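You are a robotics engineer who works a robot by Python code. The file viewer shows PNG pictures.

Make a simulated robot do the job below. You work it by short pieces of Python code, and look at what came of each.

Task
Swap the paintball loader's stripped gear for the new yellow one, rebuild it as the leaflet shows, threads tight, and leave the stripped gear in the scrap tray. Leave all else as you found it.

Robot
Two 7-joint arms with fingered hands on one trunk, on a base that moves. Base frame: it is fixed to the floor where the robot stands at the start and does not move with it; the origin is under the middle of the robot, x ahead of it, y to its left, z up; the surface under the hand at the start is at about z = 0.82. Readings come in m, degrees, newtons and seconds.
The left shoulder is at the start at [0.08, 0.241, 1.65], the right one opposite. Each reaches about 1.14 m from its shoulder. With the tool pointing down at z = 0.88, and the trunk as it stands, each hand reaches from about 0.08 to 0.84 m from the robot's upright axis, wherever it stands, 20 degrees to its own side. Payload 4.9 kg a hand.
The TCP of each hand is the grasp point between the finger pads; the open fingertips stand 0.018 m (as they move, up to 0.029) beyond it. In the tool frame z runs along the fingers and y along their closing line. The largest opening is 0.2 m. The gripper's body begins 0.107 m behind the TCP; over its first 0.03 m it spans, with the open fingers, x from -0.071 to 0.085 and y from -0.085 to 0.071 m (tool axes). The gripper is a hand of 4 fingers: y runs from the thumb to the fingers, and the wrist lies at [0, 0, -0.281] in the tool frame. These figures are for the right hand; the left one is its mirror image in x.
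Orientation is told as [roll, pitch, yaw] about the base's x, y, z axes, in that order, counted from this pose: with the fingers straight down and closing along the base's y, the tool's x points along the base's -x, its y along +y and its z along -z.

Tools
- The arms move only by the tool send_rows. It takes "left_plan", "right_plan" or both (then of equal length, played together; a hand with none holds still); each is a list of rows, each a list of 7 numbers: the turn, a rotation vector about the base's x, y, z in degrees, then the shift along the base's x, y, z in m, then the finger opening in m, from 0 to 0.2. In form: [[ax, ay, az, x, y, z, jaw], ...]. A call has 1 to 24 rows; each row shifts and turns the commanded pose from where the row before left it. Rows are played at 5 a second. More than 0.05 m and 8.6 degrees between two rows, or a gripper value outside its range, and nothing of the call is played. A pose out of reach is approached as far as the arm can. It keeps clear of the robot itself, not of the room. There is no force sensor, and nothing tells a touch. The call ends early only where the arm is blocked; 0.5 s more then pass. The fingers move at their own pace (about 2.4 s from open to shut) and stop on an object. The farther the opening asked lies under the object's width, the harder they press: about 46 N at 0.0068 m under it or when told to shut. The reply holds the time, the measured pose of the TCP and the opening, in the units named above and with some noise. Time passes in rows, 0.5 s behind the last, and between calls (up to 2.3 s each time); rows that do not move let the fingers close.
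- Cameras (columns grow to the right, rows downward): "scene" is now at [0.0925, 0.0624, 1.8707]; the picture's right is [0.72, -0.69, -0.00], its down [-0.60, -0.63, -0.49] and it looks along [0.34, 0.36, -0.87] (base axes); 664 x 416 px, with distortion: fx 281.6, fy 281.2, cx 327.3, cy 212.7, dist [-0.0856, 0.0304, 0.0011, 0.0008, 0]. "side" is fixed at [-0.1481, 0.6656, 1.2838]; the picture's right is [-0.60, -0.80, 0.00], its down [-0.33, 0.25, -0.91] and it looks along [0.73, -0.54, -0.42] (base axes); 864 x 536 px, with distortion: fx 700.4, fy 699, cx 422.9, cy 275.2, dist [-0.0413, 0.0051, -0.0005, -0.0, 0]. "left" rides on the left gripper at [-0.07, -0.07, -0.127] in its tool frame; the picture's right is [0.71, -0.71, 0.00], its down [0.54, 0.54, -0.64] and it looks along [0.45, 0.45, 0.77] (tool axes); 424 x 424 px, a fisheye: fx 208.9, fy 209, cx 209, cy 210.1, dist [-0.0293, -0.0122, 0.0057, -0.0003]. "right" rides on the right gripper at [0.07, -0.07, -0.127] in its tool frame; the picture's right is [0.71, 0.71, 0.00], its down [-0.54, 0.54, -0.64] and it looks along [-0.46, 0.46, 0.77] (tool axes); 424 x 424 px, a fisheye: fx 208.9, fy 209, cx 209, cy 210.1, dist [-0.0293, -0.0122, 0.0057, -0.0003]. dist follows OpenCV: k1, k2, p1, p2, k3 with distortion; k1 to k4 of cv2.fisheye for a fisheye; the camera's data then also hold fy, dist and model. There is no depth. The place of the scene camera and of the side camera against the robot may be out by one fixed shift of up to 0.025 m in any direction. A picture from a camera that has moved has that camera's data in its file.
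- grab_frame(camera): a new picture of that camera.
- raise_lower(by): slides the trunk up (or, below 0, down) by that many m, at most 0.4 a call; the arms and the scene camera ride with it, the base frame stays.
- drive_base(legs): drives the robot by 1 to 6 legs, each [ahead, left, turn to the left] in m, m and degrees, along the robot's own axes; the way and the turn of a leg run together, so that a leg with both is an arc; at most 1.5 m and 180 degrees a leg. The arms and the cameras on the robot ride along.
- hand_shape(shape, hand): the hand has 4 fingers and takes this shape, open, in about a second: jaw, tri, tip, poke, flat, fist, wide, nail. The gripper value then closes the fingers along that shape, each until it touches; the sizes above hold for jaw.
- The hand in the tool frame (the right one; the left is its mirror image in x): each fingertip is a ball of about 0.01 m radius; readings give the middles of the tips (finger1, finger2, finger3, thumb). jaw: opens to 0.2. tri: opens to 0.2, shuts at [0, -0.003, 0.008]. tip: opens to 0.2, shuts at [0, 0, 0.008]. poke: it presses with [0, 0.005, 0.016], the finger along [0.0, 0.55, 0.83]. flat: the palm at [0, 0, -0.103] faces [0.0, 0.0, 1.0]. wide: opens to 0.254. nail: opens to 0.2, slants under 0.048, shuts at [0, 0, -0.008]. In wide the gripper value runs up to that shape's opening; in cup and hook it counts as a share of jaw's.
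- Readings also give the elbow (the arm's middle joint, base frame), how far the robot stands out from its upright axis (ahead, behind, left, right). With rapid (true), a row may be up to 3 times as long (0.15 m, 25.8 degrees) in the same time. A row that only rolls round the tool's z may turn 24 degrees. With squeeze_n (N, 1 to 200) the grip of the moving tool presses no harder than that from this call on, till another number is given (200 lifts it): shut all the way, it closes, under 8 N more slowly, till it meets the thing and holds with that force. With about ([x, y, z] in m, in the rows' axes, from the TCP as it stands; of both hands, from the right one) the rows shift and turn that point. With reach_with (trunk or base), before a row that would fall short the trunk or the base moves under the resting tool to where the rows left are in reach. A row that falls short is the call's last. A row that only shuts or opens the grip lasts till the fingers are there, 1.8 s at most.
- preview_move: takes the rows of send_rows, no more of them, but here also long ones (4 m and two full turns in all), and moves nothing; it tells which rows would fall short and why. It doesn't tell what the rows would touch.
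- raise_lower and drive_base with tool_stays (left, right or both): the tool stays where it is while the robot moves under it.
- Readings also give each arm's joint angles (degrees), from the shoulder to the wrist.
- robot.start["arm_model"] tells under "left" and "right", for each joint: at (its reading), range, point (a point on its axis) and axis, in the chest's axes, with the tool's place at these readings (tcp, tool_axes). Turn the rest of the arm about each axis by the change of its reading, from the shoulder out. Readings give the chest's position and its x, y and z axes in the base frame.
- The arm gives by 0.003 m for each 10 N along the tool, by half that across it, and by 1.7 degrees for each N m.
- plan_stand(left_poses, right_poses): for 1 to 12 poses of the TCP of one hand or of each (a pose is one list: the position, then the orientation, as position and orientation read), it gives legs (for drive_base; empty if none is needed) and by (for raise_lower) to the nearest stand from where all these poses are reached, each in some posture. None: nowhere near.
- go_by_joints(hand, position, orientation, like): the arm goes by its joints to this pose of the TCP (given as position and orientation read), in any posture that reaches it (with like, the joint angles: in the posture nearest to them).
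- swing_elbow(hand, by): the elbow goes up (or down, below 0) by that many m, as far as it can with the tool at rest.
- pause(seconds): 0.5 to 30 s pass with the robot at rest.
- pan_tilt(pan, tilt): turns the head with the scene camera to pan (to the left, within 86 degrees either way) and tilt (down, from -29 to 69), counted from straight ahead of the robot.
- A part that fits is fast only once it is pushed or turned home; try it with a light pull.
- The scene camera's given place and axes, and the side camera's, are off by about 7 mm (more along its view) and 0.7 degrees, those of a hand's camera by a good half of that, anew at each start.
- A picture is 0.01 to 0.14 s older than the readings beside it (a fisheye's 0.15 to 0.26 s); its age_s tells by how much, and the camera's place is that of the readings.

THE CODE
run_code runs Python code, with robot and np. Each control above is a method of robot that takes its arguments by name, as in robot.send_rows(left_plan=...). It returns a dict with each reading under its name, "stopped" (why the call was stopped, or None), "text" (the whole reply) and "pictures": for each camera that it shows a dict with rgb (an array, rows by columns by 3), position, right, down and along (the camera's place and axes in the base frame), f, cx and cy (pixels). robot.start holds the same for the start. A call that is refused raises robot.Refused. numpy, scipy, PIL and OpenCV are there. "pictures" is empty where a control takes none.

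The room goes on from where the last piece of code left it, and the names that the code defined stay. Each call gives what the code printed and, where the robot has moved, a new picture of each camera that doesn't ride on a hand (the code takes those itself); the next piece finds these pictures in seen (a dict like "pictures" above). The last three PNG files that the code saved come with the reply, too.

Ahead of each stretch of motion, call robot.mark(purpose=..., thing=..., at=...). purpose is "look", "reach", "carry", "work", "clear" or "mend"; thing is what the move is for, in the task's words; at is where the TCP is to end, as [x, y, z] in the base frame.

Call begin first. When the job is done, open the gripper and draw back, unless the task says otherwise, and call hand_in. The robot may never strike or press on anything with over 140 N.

Request:
begin()

```text
The code runs in /workdir/runs/start0.
time_s: 0.0
left_position: [0.4068, 0.426, 1.0507]
left_orientation: [0.1, 0.2, -0.1]
left_opening: 0.2001
left_shape: jaw
left_fingertips: [[-0.1095, 0.0006, 0.008], [-0.0003, 0.1097, 0.0079], [0.1097, -0.0004, 0.0076], [-0.0004, -0.1106, 0.0078]]
left_joint angles: [27.2, -8.1, 2.1, 122.5, 0.3, -114.3, 60.9]
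left_elbow: [0.0601, 0.229, 1.199]
right_position: [0.5801, 0.0931, 1.0981]
right_orientation: [-0.1, 0.1, 0.0]
right_opening: 0.1999
right_shape: jaw
right_fingertips: [[0.1085, 0.0004, 0.0082], [-0.0003, 0.1086, 0.0084], [-0.1098, -0.0007, 0.0081], [-0.0004, -0.1098, 0.0081]]
right_joint angles: [-18.3, 22.8, -20.5, 92.5, 8.4, -113.6, -49.3]
right_elbow: [0.2763, -0.1605, 1.2503]
trunk travel left (down, up): [-0.667, 0.173]
robot x, y, heading: [0.0012, 0.0025, 0.2]
stands out: [0.7, 0.3, 0.546, 0.338]
chest position: [0.0045, 0.0026, 1.6496]
chest axes: [[1.0, 0.0, -0.0029], [0.0, 1.0, -0.0013], [0.0029, 0.0013, 1.0]]
head pan, tilt: [46.4, 60.2]
at 0 s; pictures: scene, side
```

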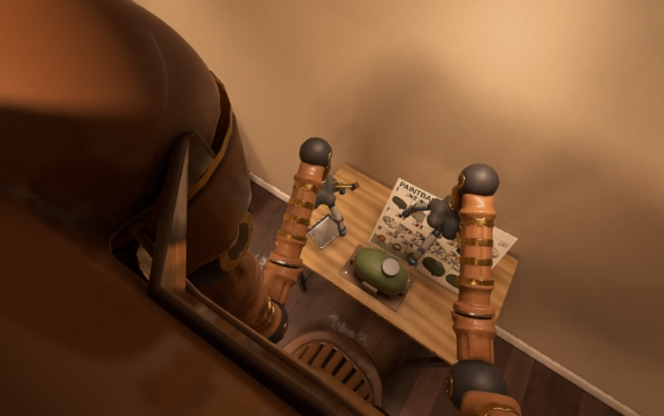

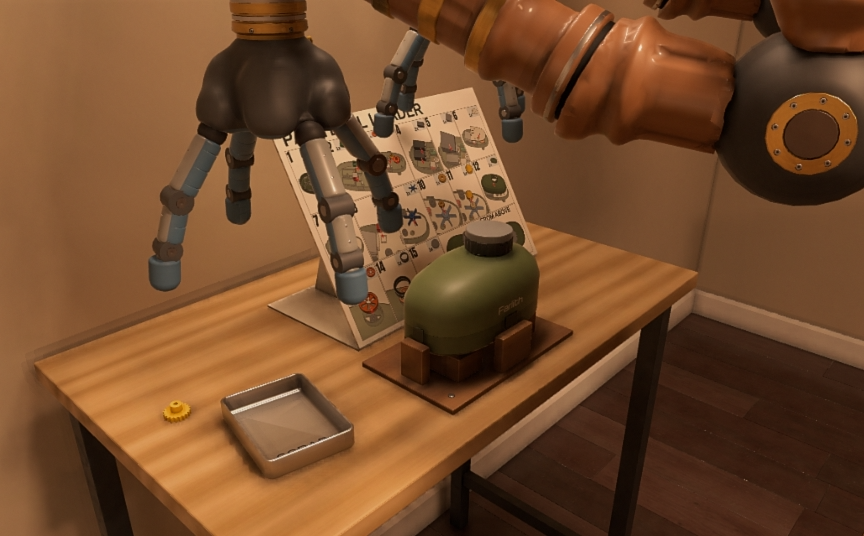

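```python
from PIL import Image
import cv2, json
print(robot.start.keys())
print(json.dumps(robot.start['arm_model'],default=str))
P={}
for c in ['scene','side','left','right']:
    r=robot.grab_frame(camera=c)
    p=r['pictures'][c]; P[c]=p
    print(c,{k:(v if k!='rgb' else v.shape) for k,v in p.items()})
def save(p,name,s=2,box=None):
    im=Image.fromarray(p['rgb'] if isinstance(p,dict) else p)
    if box: im=im.crop(box)
    im=im.resize((int(im.width*s),int(im.height*s)),Image.LANCZOS); im.save(name)
save(P['left'],'l.png',2.5); save(P['right'],'r.png',2.5); save(P['side'],'s.png',3,(260,70,600,420))
```

```text
dict_keys(['stopped', 'text', 'time_s', 'left_position', 'left_orientation', 'left_opening', 'left_shape', 'left_fingertips', 'left_joint angles', 'left_elbow', 'right_position', 'right_orientation', 'right_opening', 'right_shape', 'right_fingertips', 'right_joint angles', 'right_elbow', 'trunk travel left (down, up)', 'robot x, y, heading', 'stands out', 'chest position', 'chest axes', 'head pan, tilt', 'pictures', 'arm_model'])
{"left": {"at": [27.23, -8.12, 2.05, 122.53, 0.35, -114.3, 60.88], "range": [[-107.0, 107.0], [-66.0, 124.0], [-147.0, 147.0], [2.0, 147.0], [-164.0, 164.0], [-115.0, 115.0], [-172.0, 172.0]], "point": [[0.0749, 0.2386, 0.111], [0.0752, 0.2388, 0.0007], [0.0588, 0.2303, -0.1322], [0.0561, 0.2305, -0.448], [0.176, 0.2976, -0.4306], [0.3989, 0.4218, -0.3138], [0.3992, 0.422, -0.3838]], "axis": [[-0.0029, -0.0013, 1.0], [0.4575, -0.8892, 0.0002], [0.1228, 0.0634, 0.9904], [0.4887, -0.8724, -0.0048], [-0.7943, -0.4427, -0.4161], [0.4865, -0.8737, 0.0008], [-0.0048, -0.0018, 1.0]], "slides": [false, false, false, false, false, false, false], "tcp": [0.4003, 0.4223, -0.5945], "tool_axes": [[-1.0, 0.0001, -0.0048], [0.0001, 1.0, 0.0018],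 [0.0048, 0.0018, -1.0]]}, "right": {"at": [-18.34, 22.76, -20.45, 92.47, 8.42, -113.61, -49.28], "range": [[-107.0, 107.0], [-66.0, 124.0], [-147.0, 147.0], [2.0, 147.0], [-164.0, 164.0], [-115.0, 115.0], [-172.0, 172.0]], "point": [[0.0749, -0.2432, 0.1104], [0.0752, -0.2431, 0.0], [0.1249, -0.2266, -0.1235], [0.27, -0.1632, -0.3967], [0.3781, -0.0781, -0.3806], [0.5725, 0.0895, -0.267], [0.5728, 0.0896, -0.337]], "axis": [[0.0029, 0.0013, -1.0], [0.3146, -0.9492, -0.0003], [0.3699, 0.1229, -0.9209], [0.6002, -0.7882, 0.1359], [0.6926, 0.5971, 0.4047], [0.6523, -0.7579, 0.0019], [0.0047, 0.0015, -1.0]], "slides": [false, false, false, false, false, false, false], "tcp": [0.5738, 0.0899, -0.5478], "tool_axes": [[-1.0, 0.0, -0.0047], [0.0, 1.0, 0.0015], [0.0047, 0.0015, -1.0]]}}
scene {'position': array([0.0925, 0.0624, 1.8707]), 'right': array([ 0.724 , -0.6898, -0.0012]), 'down': array([-0.6003, -0.6292, -0.4938]), 'along': array([ 0.3399,  0.3582, -0.8696]), 'f': 281.6, 'cx': 327.3, 'cy': 212.7, 'fy': 281.2, 'dist': array([-0.0856,  0.0304,  0.0011,  0.0008,  0.    ]), 'model': 'radial', 'age_s': 0.099, 'rgb': (416, 664, 3)}
side {'position': array([-0.1481,  0.6656,  1.2838]), 'right': array([-0.5977, -0.8017,  0.    ]), 'down': array([-0.3348,  0.2496, -0.9086]), 'along': array([ 0.7285, -0.5431, -0.4176]), 'f': 700.4, 'cx': 422.9, 'cy': 275.2, 'fy': 699.0, 'dist': array([-0.0413,  0.0051, -0.0005, -0.    ,  0.    ]), 'model': 'radial', 'age_s': 0.098, 'rgb': (536, 864, 3)}
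left {'position': array([0.4755, 0.355 , 1.1781]), 'right': array([-7.079e-01, -7.063e-01, -1.000e-04]), 'down': array([-0.541 ,  0.5422,  0.643 ]), 'along': array([-0.4542,  0.4552, -0.7658]), 'f': 208.9, 'cx': 209.0, 'cy': 210.1, 'fy': 209.0, 'dist': array([-0.0293, -0.0122,  0.0057, -0.0003]), 'model': 'fisheye', 'age_s': 0.163, 'rgb': (424, 424, 3)}
right {'position': array([0.5085, 0.0224, 1.2259]), 'right': array([-0.7067,  0.7075, -0.0011]), 'down': array([0.5418, 0.5423, 0.6422]), 'along': array([ 0.4549,  0.4533, -0.7666]), 'f': 208.9, 'cx': 209.0, 'cy': 210.1, 'fy': 209.0, 'dist': array([-0.0293, -0.0122,  0.0057, -0.0003]), 'model': 'fisheye', 'age_s': 0.214, 'rgb': (424, 424, 3)}
at 0 s; pictures: l.png, r.png, s.png
```

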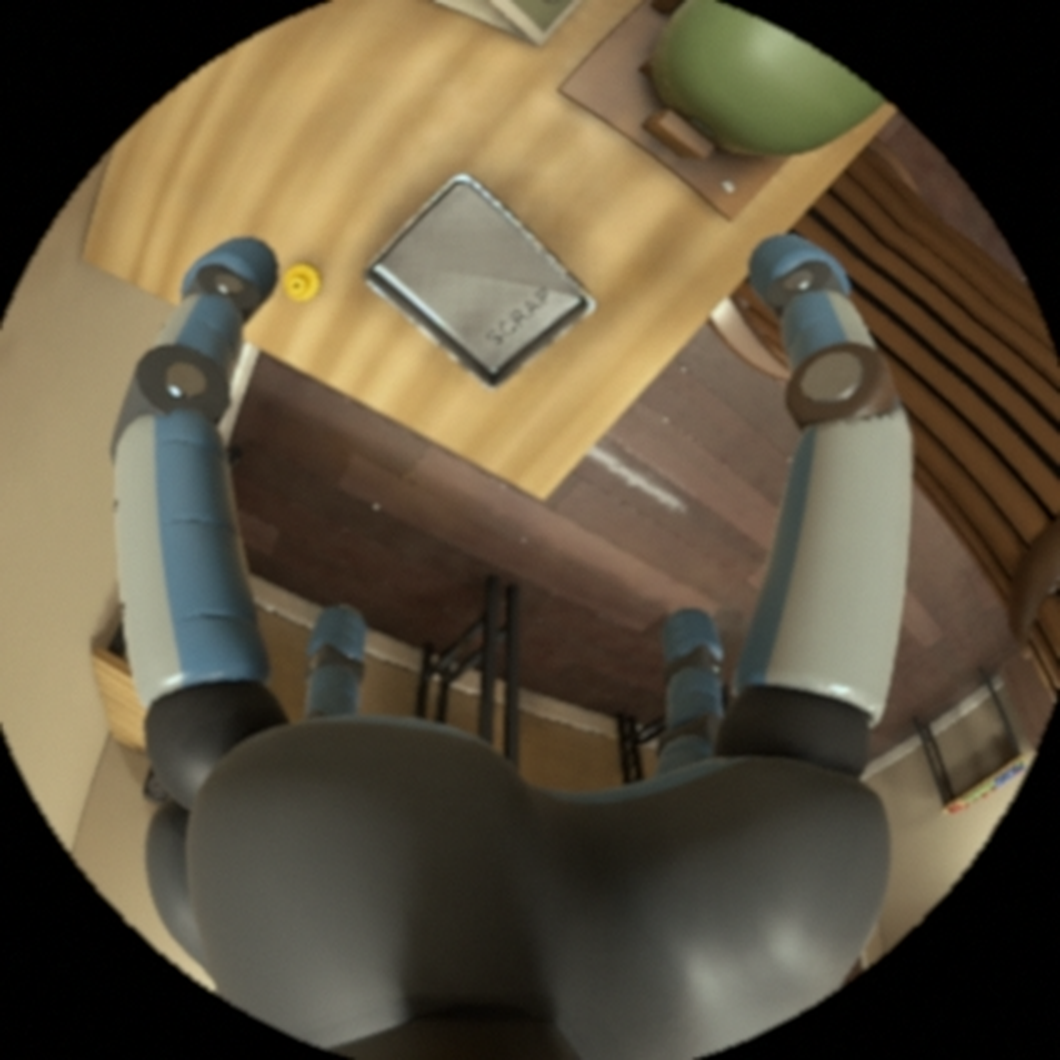

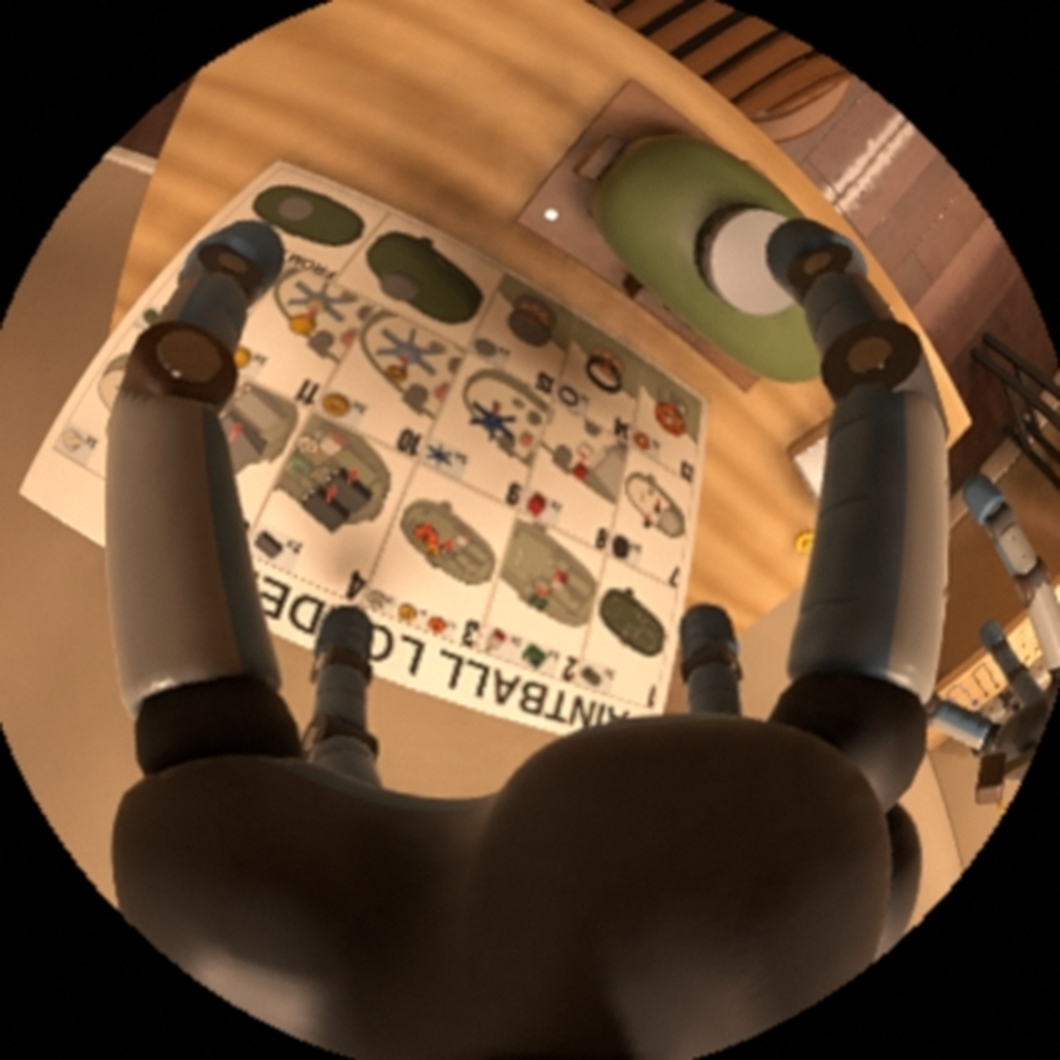

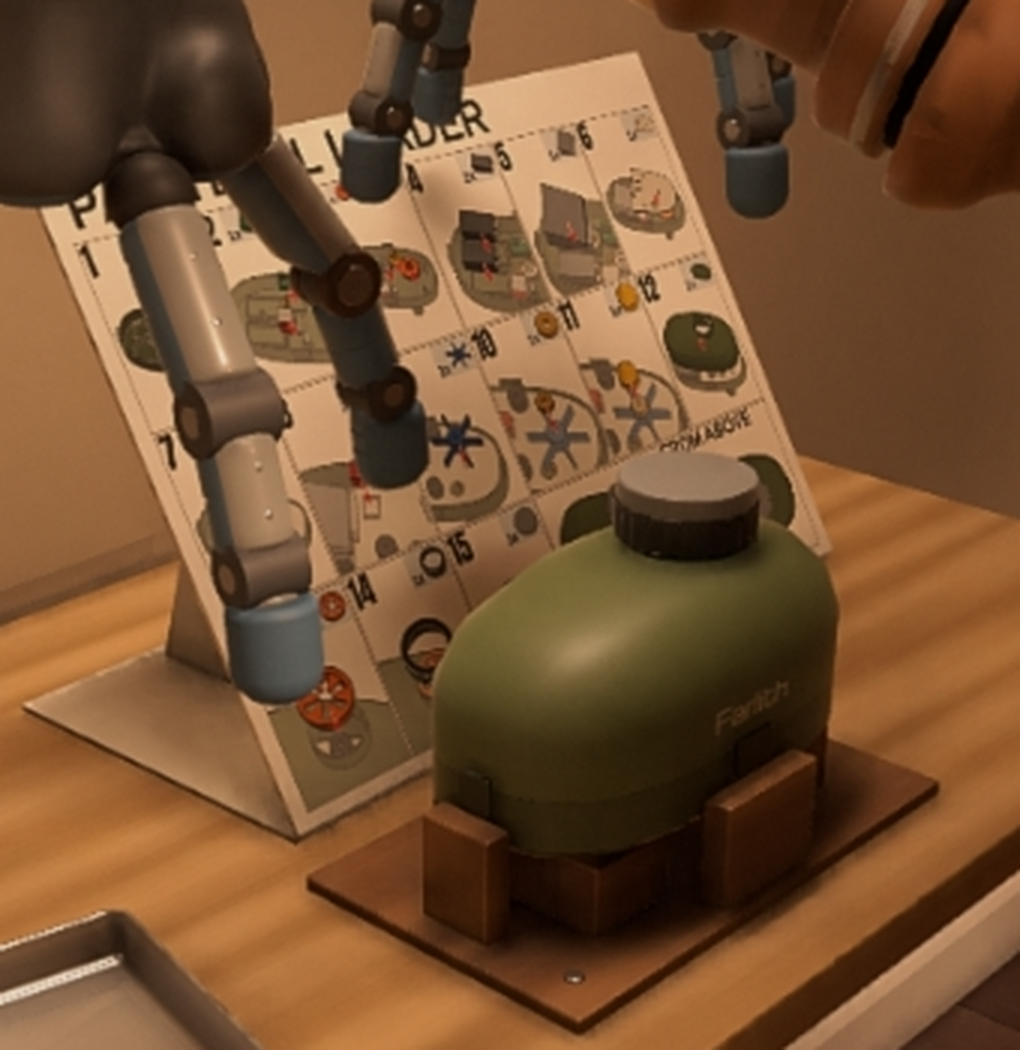

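```python
from scipy.spatial.transform import Rotation as Rot
def Kof(p): return np.array([[p['f'],0,p['cx']],[0,p['fy'],p['cy']],[0,0,1.]])
def Rof(p):
    R=np.array([p['right'],p['down'],p['along']],float).T
    u,s,vt=np.linalg.svd(R); return u@vt
def ray(p,uv):
    uv=np.array(uv,float).reshape(-1,1,2)
    if p['model']=='fisheye':
        x=(uv[:,0,0]-p['cx'])/p['f']; y=(uv[:,0,1]-p['cy'])/p['fy']; rd=np.hypot(x,y); th=rd.copy(); k=p['dist']
        for i in range(20): th=rd/(1+k[0]*th**2+k[1]*th**4+k[2]*th**6+k[3]*th**8)
        d=np.stack([np.sin(th)*x/rd,np.sin(th)*y/rd,np.cos(th)],1)
    else:
        n=cv2.undistortPoints(uv,Kof(p),np.array(p['dist'],float))[:,0]
        d=np.c_[n,np.ones(len(n))]; d/=np.linalg.norm(d,axis=1)[:,None]
    d=d@Rof(p).T
    return d[0] if len(d)==1 else d
def proj(p,X):
    X=np.array(X,float); sh=X.shape[:-1]; c=(X.reshape(-1,3)-p['position'])@Rof(p); k=p['dist']
    if p['model']=='fisheye':
        r=np.hypot(c[:,0],c[:,1])+1e-12; th=np.arctan2(r,c[:,2]); rd=th*(1+k[0]*th**2+k[1]*th**4+k[2]*th**6+k[3]*th**8)
        x=rd*c[:,0]/r; y=rd*c[:,1]/r
    else:
        a=c[:,0]/c[:,2]; b=c[:,1]/c[:,2]; r2=a*a+b*b; f=1+k[0]*r2+k[1]*r2**2+k[4]*r2**3
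        x=a*f+2*k[2]*a*b+k[3]*(r2+2*a*a); y=b*f+k[2]*(r2+2*b*b)+2*k[3]*a*b
    return np.stack([p['cx']+p['f']*x,p['cy']+p['fy']*y],1).reshape(*sh,2)
def onz(p,uv,z):
    d=ray(p,uv); o=np.array(p['position'])
    return o+d*((z-o[2])/d[...,2])[...,None]
def tri(obs):
    A=np.zeros((3,3)); b=np.zeros(3); L=[]
    for p,uv in obs:
        d=ray(p,uv); M=np.eye(3)-np.outer(d,d); A+=M; b+=M@p['position']; L.append((M,p['position']))
    X=np.linalg.solve(A,b); return X,[round(float(np.linalg.norm(M@(X-o))),4) for M,o in L]
def warp(p,o,ex,ey,w,h,res):
    u,v=np.meshgrid(np.arange(int(w/res))*res,np.arange(int(h/res))*res)
    X=np.array(o)+u[...,None]*np.array(ex)+v[...,None]*np.array(ey)
    m=proj(p,X).astype(np.float32)
    return cv2.remap(p['rgb'],m[...,0],m[...,1],cv2.INTER_CUBIC)
def un(u,v,s,box=(0,0)): return ((u+.5)/s-.5+box[0],(v+.5)/s-.5+box[1])
np.set_printoptions(precision=4,suppress=True)
S,L,Rr,C=P['side'],P['left'],P['right'],P['scene']
print('gear',tri([(S,(177,410)),(L,un(302,284,2.5))]))
print('leaf BL',tri([(S,(359,349)),(L,un(540,44,2.5)),(Rr,un(708,398,2.5))]))
print('leaf BR',tri([(S,(537,254)),(Rr,un(280,160,2.5))]))
print('leaf TR',tri([(S,(472,87)),(Rr,un(20,492,2.5)),(C,(518,238))]))
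print('leaf TL',tri([(S,(272,138)),(C,(399,178))]))
print('plate',tri([(S,(363,365)),(L,un(559,92,2.5))]),tri([(S,(453,413)),(L,un(730,218,2.5))]),tri([(S,(573,333)),(Rr,un(630,78,2.5))]))
print('cap',tri([(S,(489,229)),(C,(390.5,266.5)),(Rr,un(762,262,2.5))]))
for uv in [(35,363),(697,272)]: print(onz(S,uv,.82))
print(onz(L,un(545,499,2.5),.82),onz(L,un(85,256,2.5),.82))
save(C,'c.png',5,(290,150,530,370))
```

```text
gear (array([0.532 , 0.5082, 0.8278]), [0.0077, 0.0077])
leaf BL (array([0.529 , 0.2737, 0.8204]), [0.0084, 0.0093, 0.0015])
leaf BR (array([ 0.6161, -0.1375,  0.8211]), [0.0062, 0.0062])
leaf TR (array([ 0.7577, -0.0981,  1.0883]), [0.0112, 0.0029, 0.0096])
leaf TL (array([0.6684, 0.3058, 1.0808]), [0.0118, 0.0118])
plate (array([0.4949, 0.2906, 0.8193]), [0.0096, 0.0096]) (array([0.3518, 0.2616, 0.8154]), [0.0091, 0.0091]) (array([0.3933, 0.0158, 0.8194]), [0.0048, 0.0048])
cap (array([0.4475, 0.1314, 0.9804]), [0.0081, 0.0065, 0.0034])
[0.7399 0.6123 0.82  ]
[ 0.4067 -0.299   0.82  ]
[0.2713 0.5332 0.82  ] [0.7477 0.6199 0.82  ]
at 0 s; pictures: c.png
```

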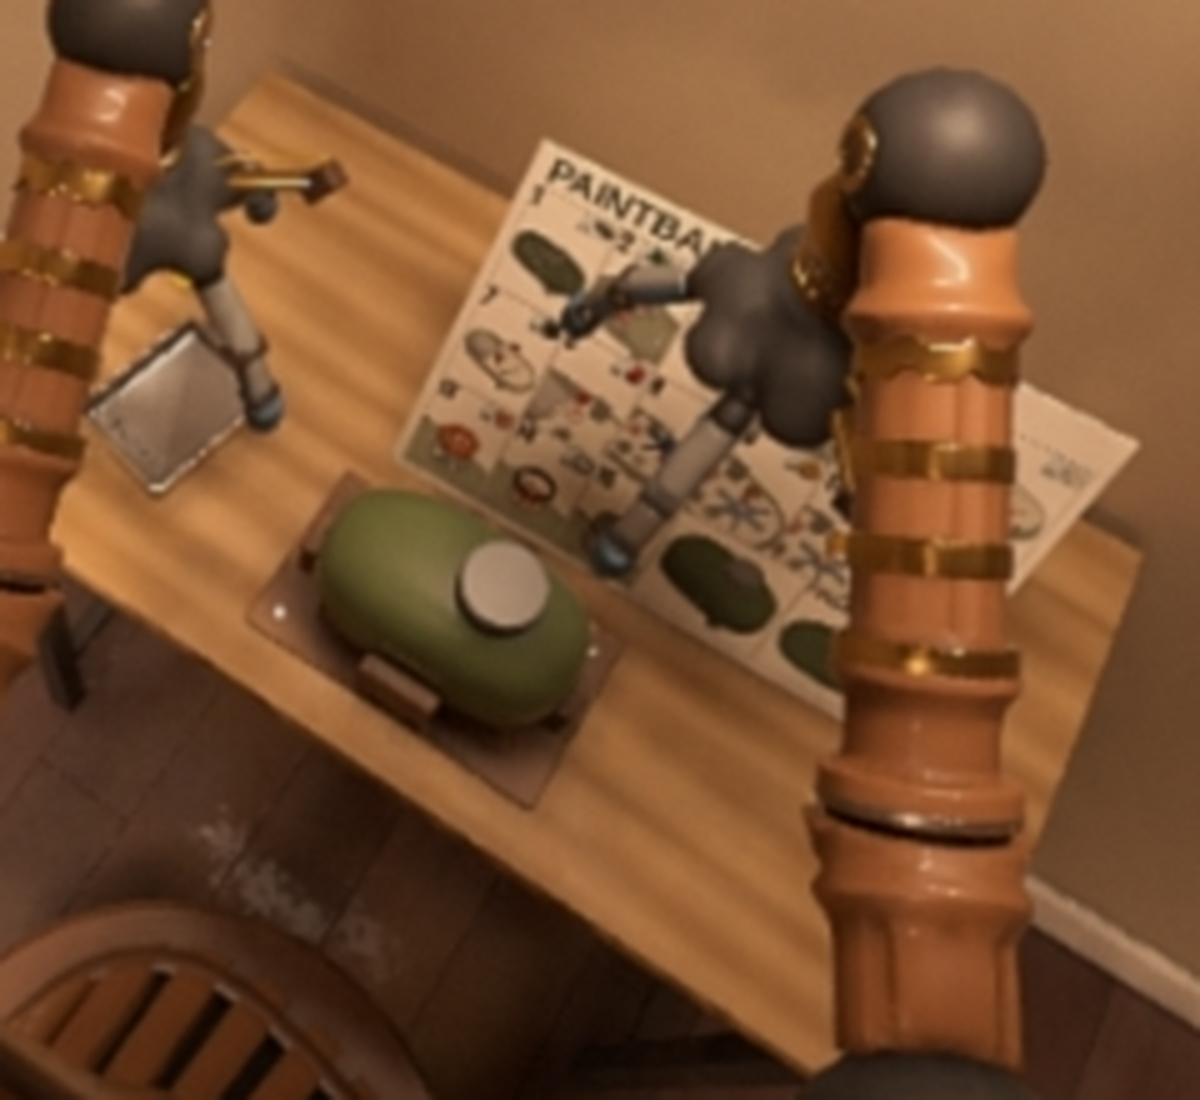

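```python
def avg(c,n=6):
    ps=[robot.grab_frame(camera=c)['pictures'][c] for i in range(n)]
    p=dict(ps[-1]); p['rgb']=np.clip(np.mean([q['rgb'].astype(float) for q in ps],0),0,255).round().astype(np.uint8)
    for k in ['position','right','down','along']: p[k]=np.mean([q[k] for q in ps],0)
    return p
Rr=avg('right'); S=avg('side'); L=avg('left'); C=avg('scene')
P0={'right':Rr,'side':S,'left':L,'scene':C}
BL=np.array([.529,.2737,.8204]); BR=np.array([.6161,-.1375,.8211]); TR=np.array([.7577,-.0981,1.0883]); TL=BL+TR-BR
ex=(BR-BL)/np.linalg.norm(BR-BL); ey=(BL-TL); ey-=ex*(ey@ex); print(np.linalg.norm(BR-BL),np.linalg.norm(ey)); ey/=np.linalg.norm(ey)
LF=(TL,ex,ey)
o=TL-.02*ex-.02*ey
Image.fromarray(warp(Rr,o,ex,ey,.46,.34,.0003)).save('a.png')
Image.fromarray(warp(S,o,ex,ey,.46,.34,.0003)).save('b.png')
```

```text
0.42032408924542974 0.3048312167460615
at 0 s; pictures: a.png, b.png
```

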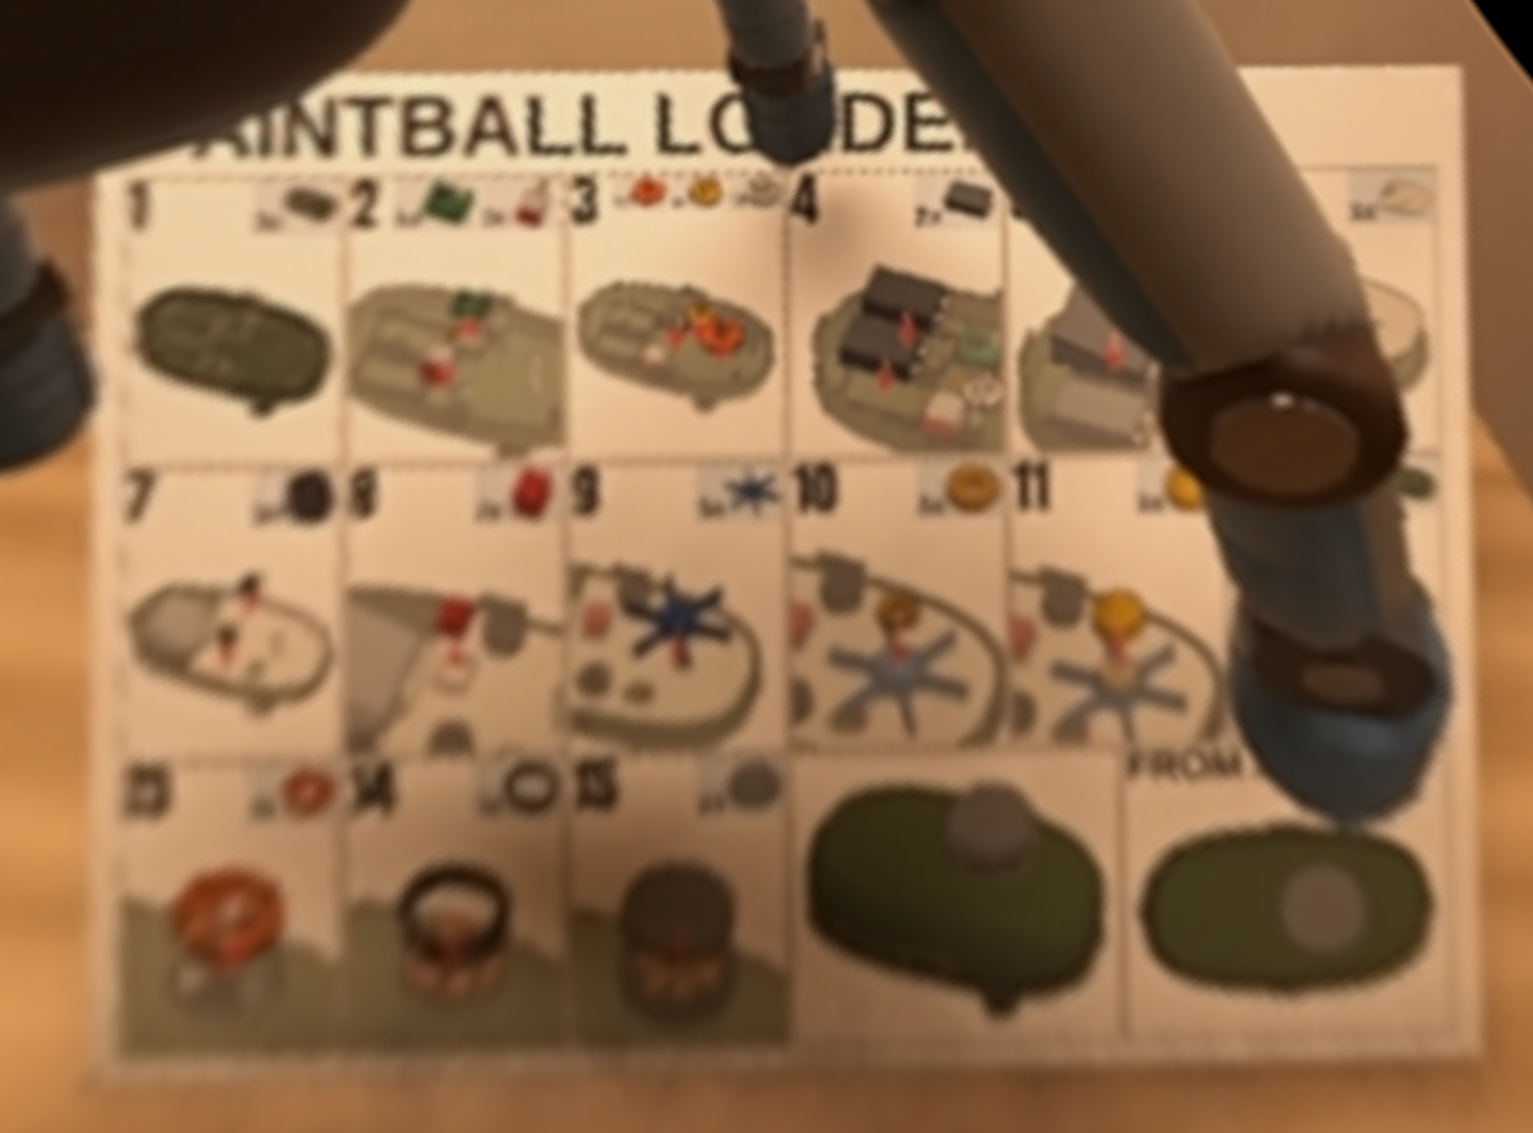

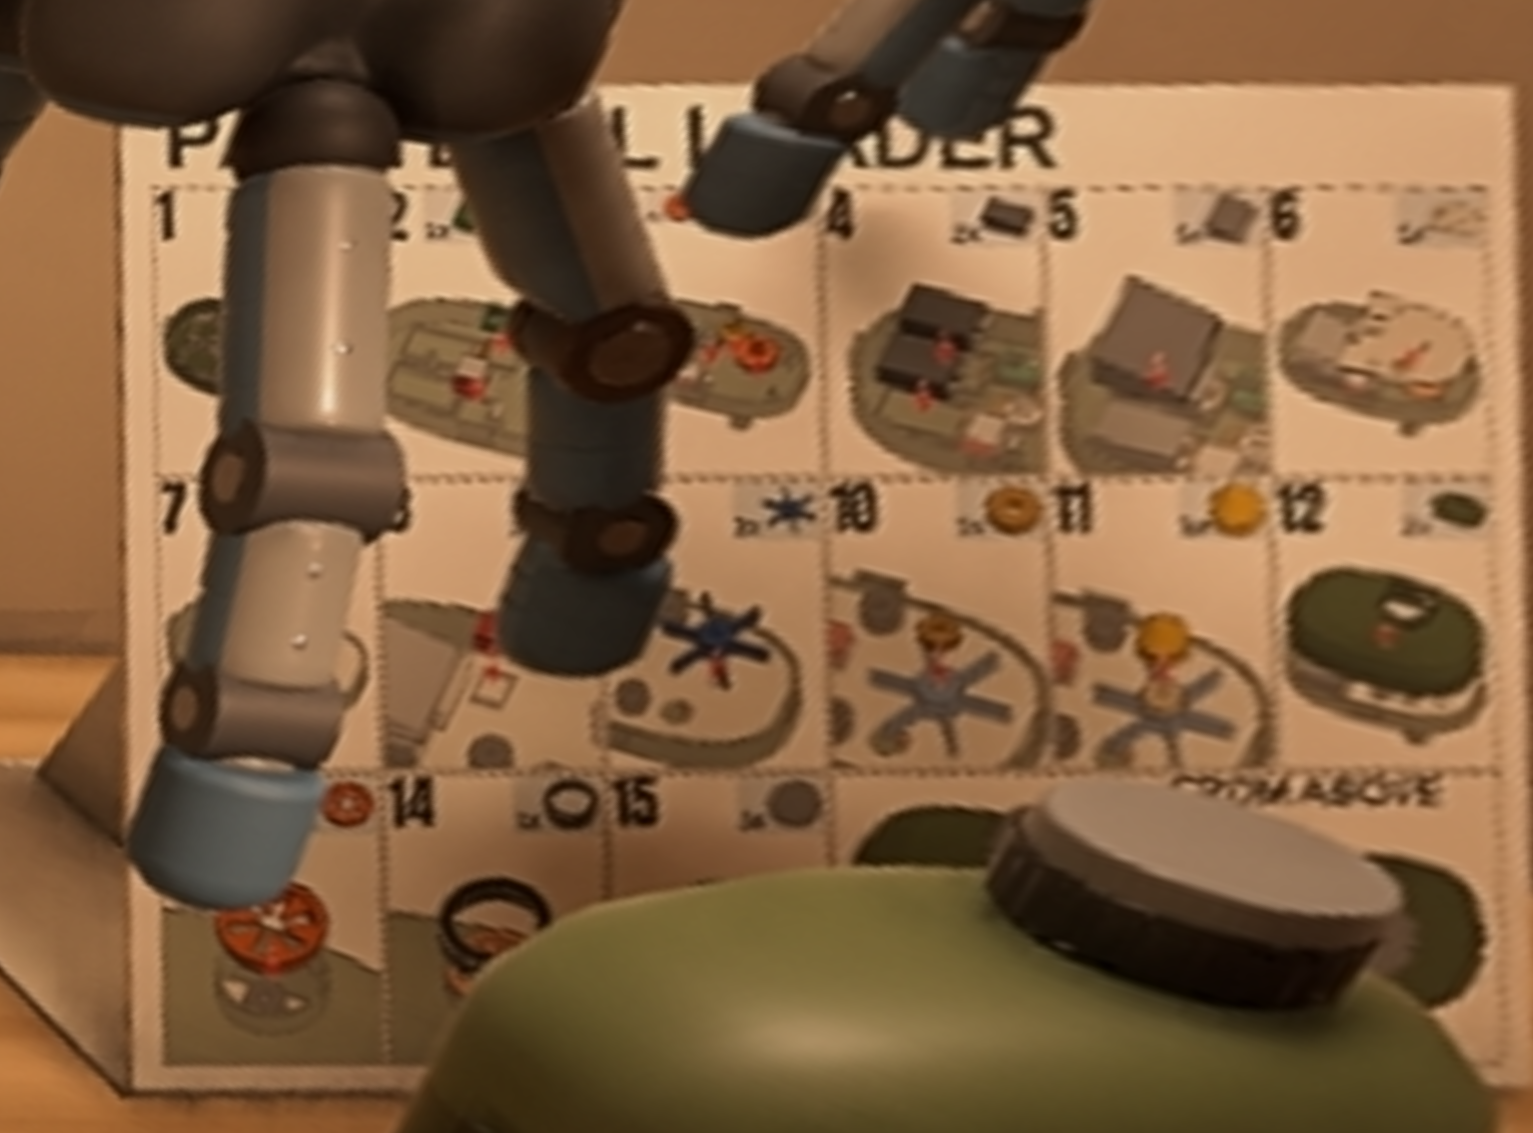

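```python
def gam(im,g=0.7,k=1.0): return (np.clip((im/255.*k),0,1)**g*255).astype(np.uint8)
save(gam(S['rgb'],.6),'a.png',6,(350,205,590,425))
save(gam(Rr['rgb'],.7),'b.png',7,(195,20,375,180))
save(gam(L['rgb'],.7),'c.png',7,(210,0,370,100))
```

```text
at 0 s; pictures: a.png, b.png, c.png
```

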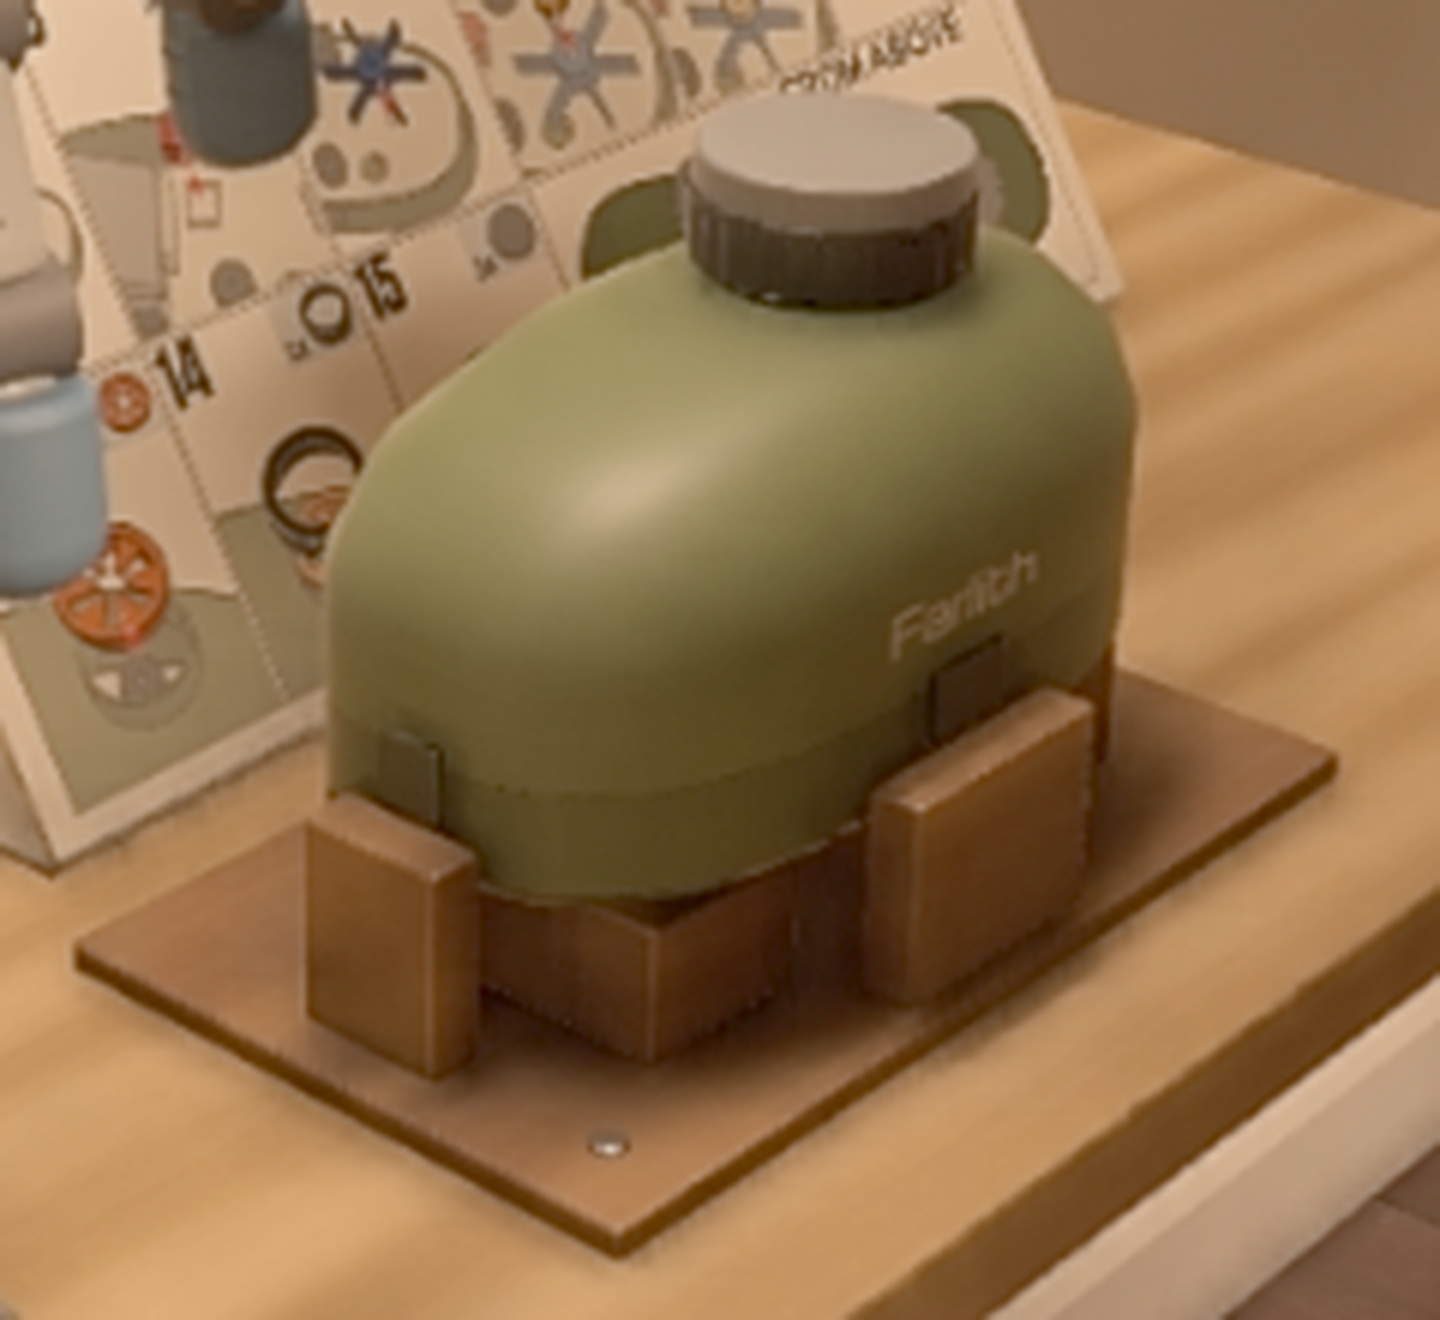

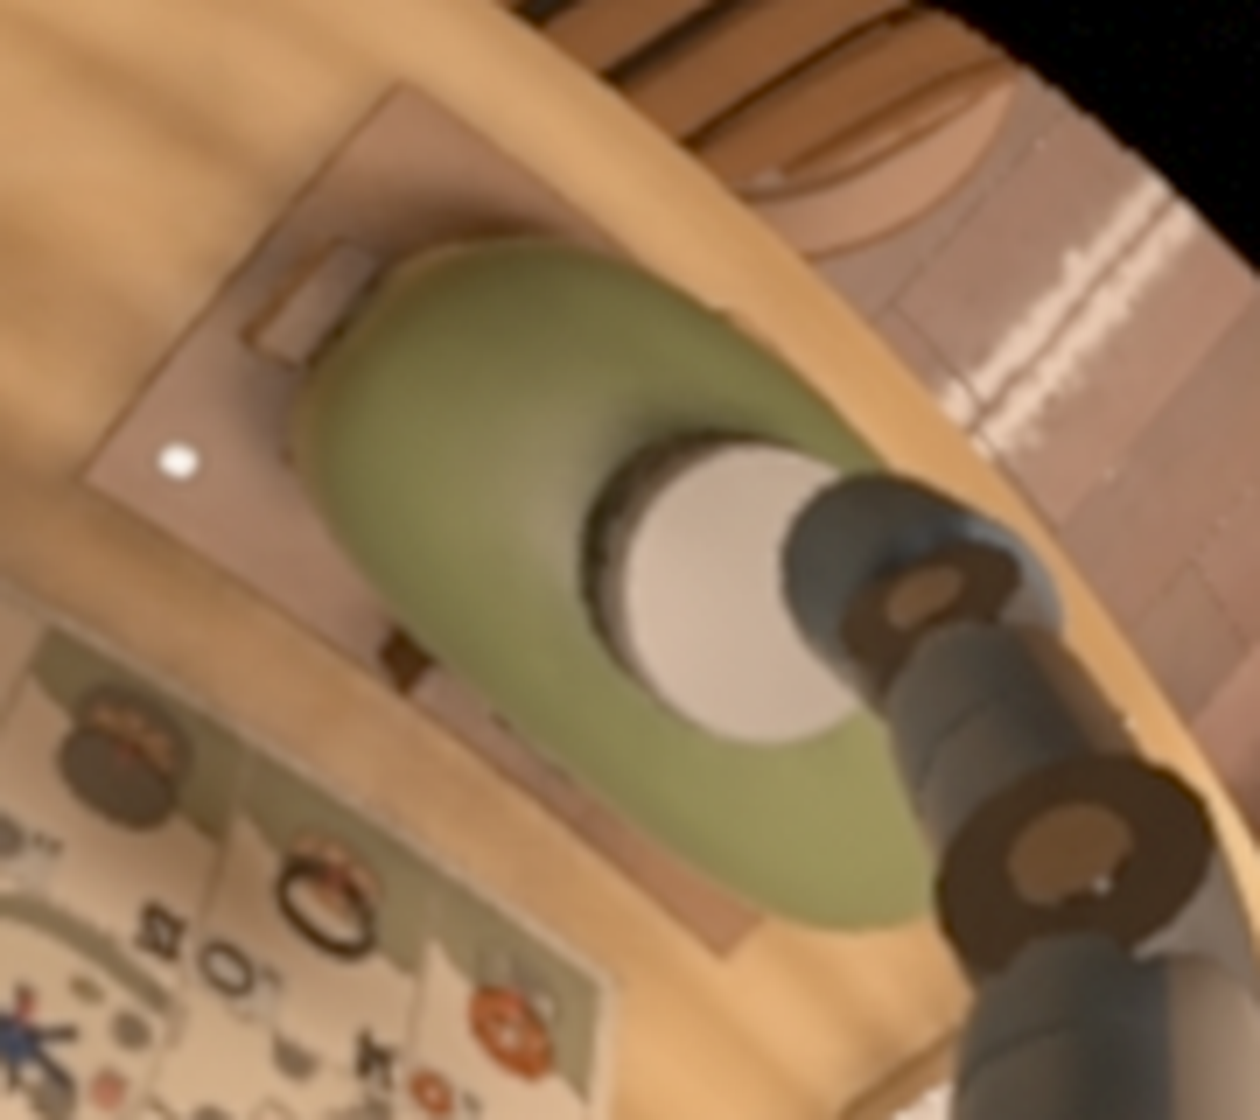

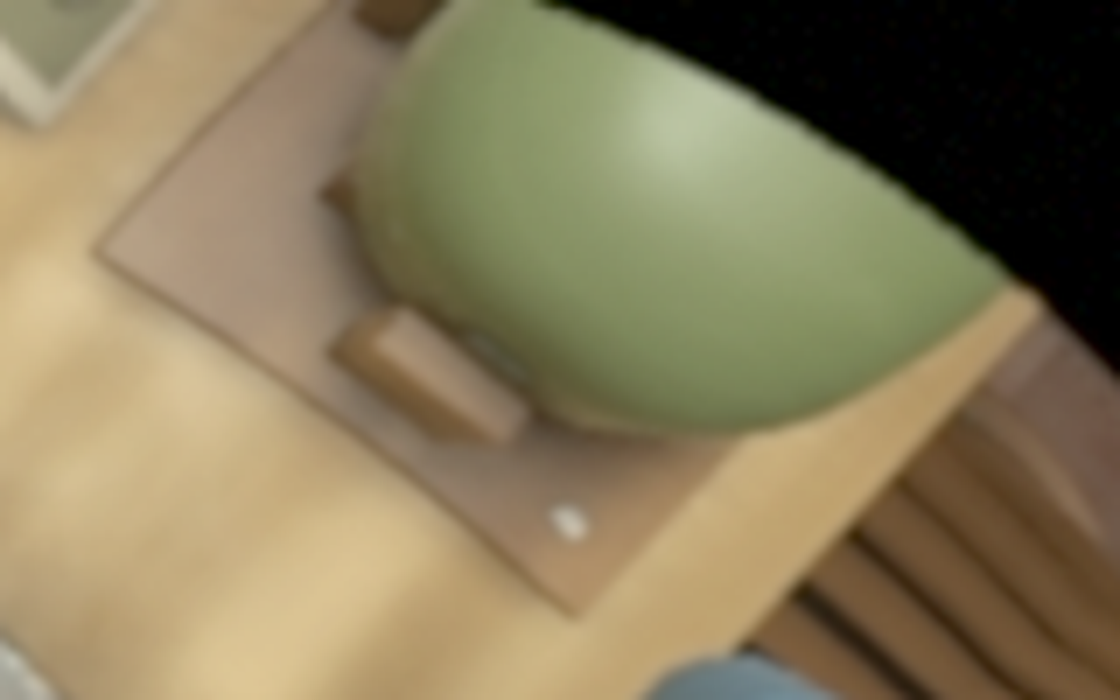

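```python
from scipy.optimize import least_squares
CAL={c:np.zeros(6) for c in ['left','right','side','scene']}
for c,p in P0.items(): p['cam']=c
def cor(p,cal=None):
    x=(cal or CAL)[p['cam']]; R=Rof(p); q=dict(p)
    q['position']=np.array(p['position'])+R@x[:3]; R2=R@Rot.from_rotvec(x[3:]).as_matrix()
    q['right'],q['down'],q['along']=R2.T; return q
s_=lambda u,v:un(u,v,6,(350,205)); r_=lambda u,v:un(u,v,7,(195,20)); l_=lambda u,v:un(u,v,7,(210,0)); c_=lambda u,v:un(u,v,5,(290,150))
OBS={
'pBL':[(S,s_(75,945)),(Rr,r_(722,958)),(L,l_(97,250)),(C,c_(352,472))],
'pFL':[(S,s_(620,1238)),(L,l_(577,615)),(C,c_(248,620))],
'pFR':[(S,s_(1337,755)),(Rr,r_(405,82)),(C,c_(531,806))],
'pBR':[(Rr,r_(83,477)),(C,c_(622,650))],
'sFL':[(S,s_(608,1143)),(L,l_(568,521)),(C,c_(279,611))],
'sBR':[(Rr,r_(179,460)),(C,c_(593,652))],
'lb1':[(S,s_(305,820)),(L,l_(375,345))],
'lb2':[(S,s_(436,880)),(L,l_(497,445))],
'lb3':[(S,s_(478,858)),(L,l_(530,410))],
'lb4':[(S,s_(350,793)),(L,l_(405,308))],
'lid':[(S,s_(837,144)),(Rr,r_(768,593)),(C,c_(504,583))],
'fBL':[(S,s_(52,872)),(Rr,r_(615,975)),(L,l_(42,128)),(C,c_(396,458))],
'fBR':[(S,s_(1125,297)),(Rr,un(280,160,2.5))],
'fTR':[(S,un(638,52,3,(260,70))),(Rr,un(20,492,2.5)),(C,c_(1140,443))],
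'gear':[(S,(177,408)),(L,un(301,284,2.5)),(Rr,un(806,543,2.5))],
'tBL':[(S,(35,363)),(L,un(85,256,2.5)),(C,c_(272,62))],
'tFL':[(L,un(545,499,2.5)),(Rr,un(971,418,2.5))],
}
SIG={'left':[.003]*3+[.005]*3,'right':[.003]*3+[.005]*3,'side':[.012]*3+[.009]*3,'scene':[.012]*3+[.009]*3}
def BA(OBS,extra=None,verbose=True,sp=0.6):
    names=list(OBS); cams=list(CAL)
    X0=np.array([tri([(cor(p),uv) for p,uv in OBS[n]])[0] for n in names])
    def f(x):
        cal={c:x[6*i:6*i+6] for i,c in enumerate(cams)}; X=x[24:].reshape(-1,3); r=[cal[c]/np.array(SIG[c]) for c in cams]; cc={}
        for n,Xn in zip(names,X):
            for p,uv in OBS[n]:
                if id(p) not in cc: cc[id(p)]=cor(p,cal)
                r.append((proj(cc[id(p)],Xn)-uv)/sp)
        if extra: r.append(extra(cal,dict(zip(names,X))))
        return np.concatenate(r)
    s=least_squares(f,np.r_[np.concatenate([CAL[c] for c in cams]),X0.ravel()],loss='soft_l1',x_scale=0.01)
    for i,c in enumerate(cams): CAL[c]=s.x[6*i:6*i+6].copy()
    X=dict(zip(names,s.x[24:].reshape(-1,3)))
    if verbose:
        for c in cams: print(c,CAL[c])
        for n in names: print(n,X[n],[round(float(np.linalg.norm(proj(cor(p),X[n])-uv)),1) for p,uv in OBS[n]])
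    return X
def ex0(cal,X):
    z=[X[n][2] for n in ['pBL','pFL','pFR','pBR']]; z2=[X[n][2] for n in ['fBL','fBR','tBL','tFL']]
    return np.r_[(np.array(z)-np.mean(z))/.0005,(np.array(z2)-np.mean(z2))/.001]
X=BA(OBS,ex0)
```

```text
left [ 0.0019  0.0026 -0.0017 -0.0006  0.0036 -0.0051]
right [-0.0011 -0.0006  0.0036 -0.0036 -0.0009  0.0096]
side [-0.012   0.0032 -0.0092 -0.0039 -0.0039  0.0002]
scene [ 0.0024  0.0006  0.005  -0.0016  0.0019  0.0085]
pBL [0.4999 0.2966 0.816 ] [0.3, 0.3, 0.3, 0.4]
pFL [0.3527 0.2689 0.8157] [0.3, 0.2, 0.5]
pFR [0.3981 0.0247 0.8159] [0.1, 0.1, 0.5]
pBR [0.5436 0.0517 0.8158] [0.3, 1.2]
sFL [0.3748 0.2546 0.8184] [0.1, 0.2, 0.3]
sBR [0.5226 0.0663 0.8147] [0.1, 0.3]
lb1 [0.444  0.276  0.8656] [0.2, 0.3]
lb2 [0.4106 0.2692 0.8654] [0.2, 0.2]
lb3 [0.4127 0.2574 0.8651] [0.1, 0.1]
lb4 [0.4466 0.2639 0.8662] [0.2, 0.3]
lid [0.4525 0.1353 0.9731] [0.1, 0.0, 0.1]
fBL [0.5339 0.2806 0.8116] [0.7, 0.7, 0.4, 0.6]
fBR [ 0.6225 -0.1326  0.8115] [0.2, 0.2]
fTR [ 0.7688 -0.1006  1.0774] [0.4, 0.2, 0.4]
gear [0.5361 0.5197 0.8202] [0.3, 0.7, 0.7]
tBL [0.754  0.6317 0.811 ] [0.1, 0.5, 1.6]
tFL [0.2607 0.5369 0.8111] [0.4, 0.8]
at 0 s; pictures: none, as the robot has not moved
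```

```python
O=np.mean([X[n] for n in ['pBL','pFL','pFR','pBR']],0); U=(X['pFR']-X['pFL']+X['pBR']-X['pBL']); U[2]=0; U/=np.linalg.norm(U); V=np.array([-U[1],U[0],0]); O[2]=0
print(O,U,V,np.degrees(np.arctan2(V[1],V[0])))
def W(u,v,z): return O+np.multiply.outer(u,U)+np.multiply.outer(v,V)+np.multiply.outer(z+0*np.asarray(u),[0,0,1.])
def loc(Xw): Xw=np.array(Xw); return np.stack([(Xw-O)@U,(Xw-O)@V,Xw[...,2]],-1)
for n in X: print(n,loc(X[n]))
def show(p,name,box,s,curves=(),g=.7,pts=()):
    im=Image.fromarray(gam(p['rgb'],g)).crop(box); im=np.array(im.resize((int(im.width*s),int(im.height*s)),Image.BICUBIC)); q=cor(p)
    cols=[(255,0,0),(0,255,255),(255,0,255),(0,255,0),(0,0,255),(255,255,0)]
    for i,c in enumerate(curves):
        m=(proj(q,c)-box[:2]+.5)*s-.5
        cv2.polylines(im,[(m*16).round().astype(np.int32)],False,cols[i%6],1,cv2.LINE_AA,4)
    for i,c in enumerate(pts):
        m=(proj(q,c)-box[:2]+.5)*s-.5
        cv2.drawMarker(im,tuple(int(round(a)) for a in m),cols[i%6],cv2.MARKER_CROSS,14,1)
    if name: Image.fromarray(im).save(name)
    return im
t=np.linspace(0,2*np.pi,200)
def sup(a,b,n,z,u0=0,v0=0): return W(u0+a*np.sign(np.cos(t))*abs(np.cos(t))**(2/n),v0+b*np.sign(np.sin(t))*abs(np.sin(t))**(2/n),z)
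cur=[sup(.098,.054,2.6,.877),sup(.098,.054,2.6,.855),sup(.098,.054,2.6,.90)]
show(S,'a.png',(350,205,590,425),6,cur,.6); show(Rr,'b.png',(195,20,375,180),6,cur)
```

```text
[0.4486 0.1605 0.    ] [ 0.1794 -0.9838  0.    ] [0.9838 0.1794 0.    ] 10.33262654956498
pBL [-0.1247  0.0749  0.816 ]
pFL [-0.1239 -0.0749  0.8157]
pFR [ 0.1245 -0.074   0.8159]
pBR [0.124  0.074  0.8158]
sFL [-0.1058 -0.0557  0.8184]
sBR [0.1059 0.0559 0.8147]
lb1 [-0.1145  0.0162  0.8656]
lb2 [-0.1137 -0.0178  0.8654]
lb3 [-0.1017 -0.0179  0.8651]
lb4 [-0.1021  0.0166  0.8662]
lid [ 0.0255 -0.0006  0.9731]
fBL [-0.1029  0.1055  0.8116]
fBR [0.3195 0.1185 0.8115]
fTR [0.3143 0.2682 1.0774]
gear [-0.3377  0.1505  0.8202]
tBL [-0.4088  0.385   0.811 ]
tFL [-0.404  -0.1174  0.8111]
at 0 s; pictures: a.png, b.png
```

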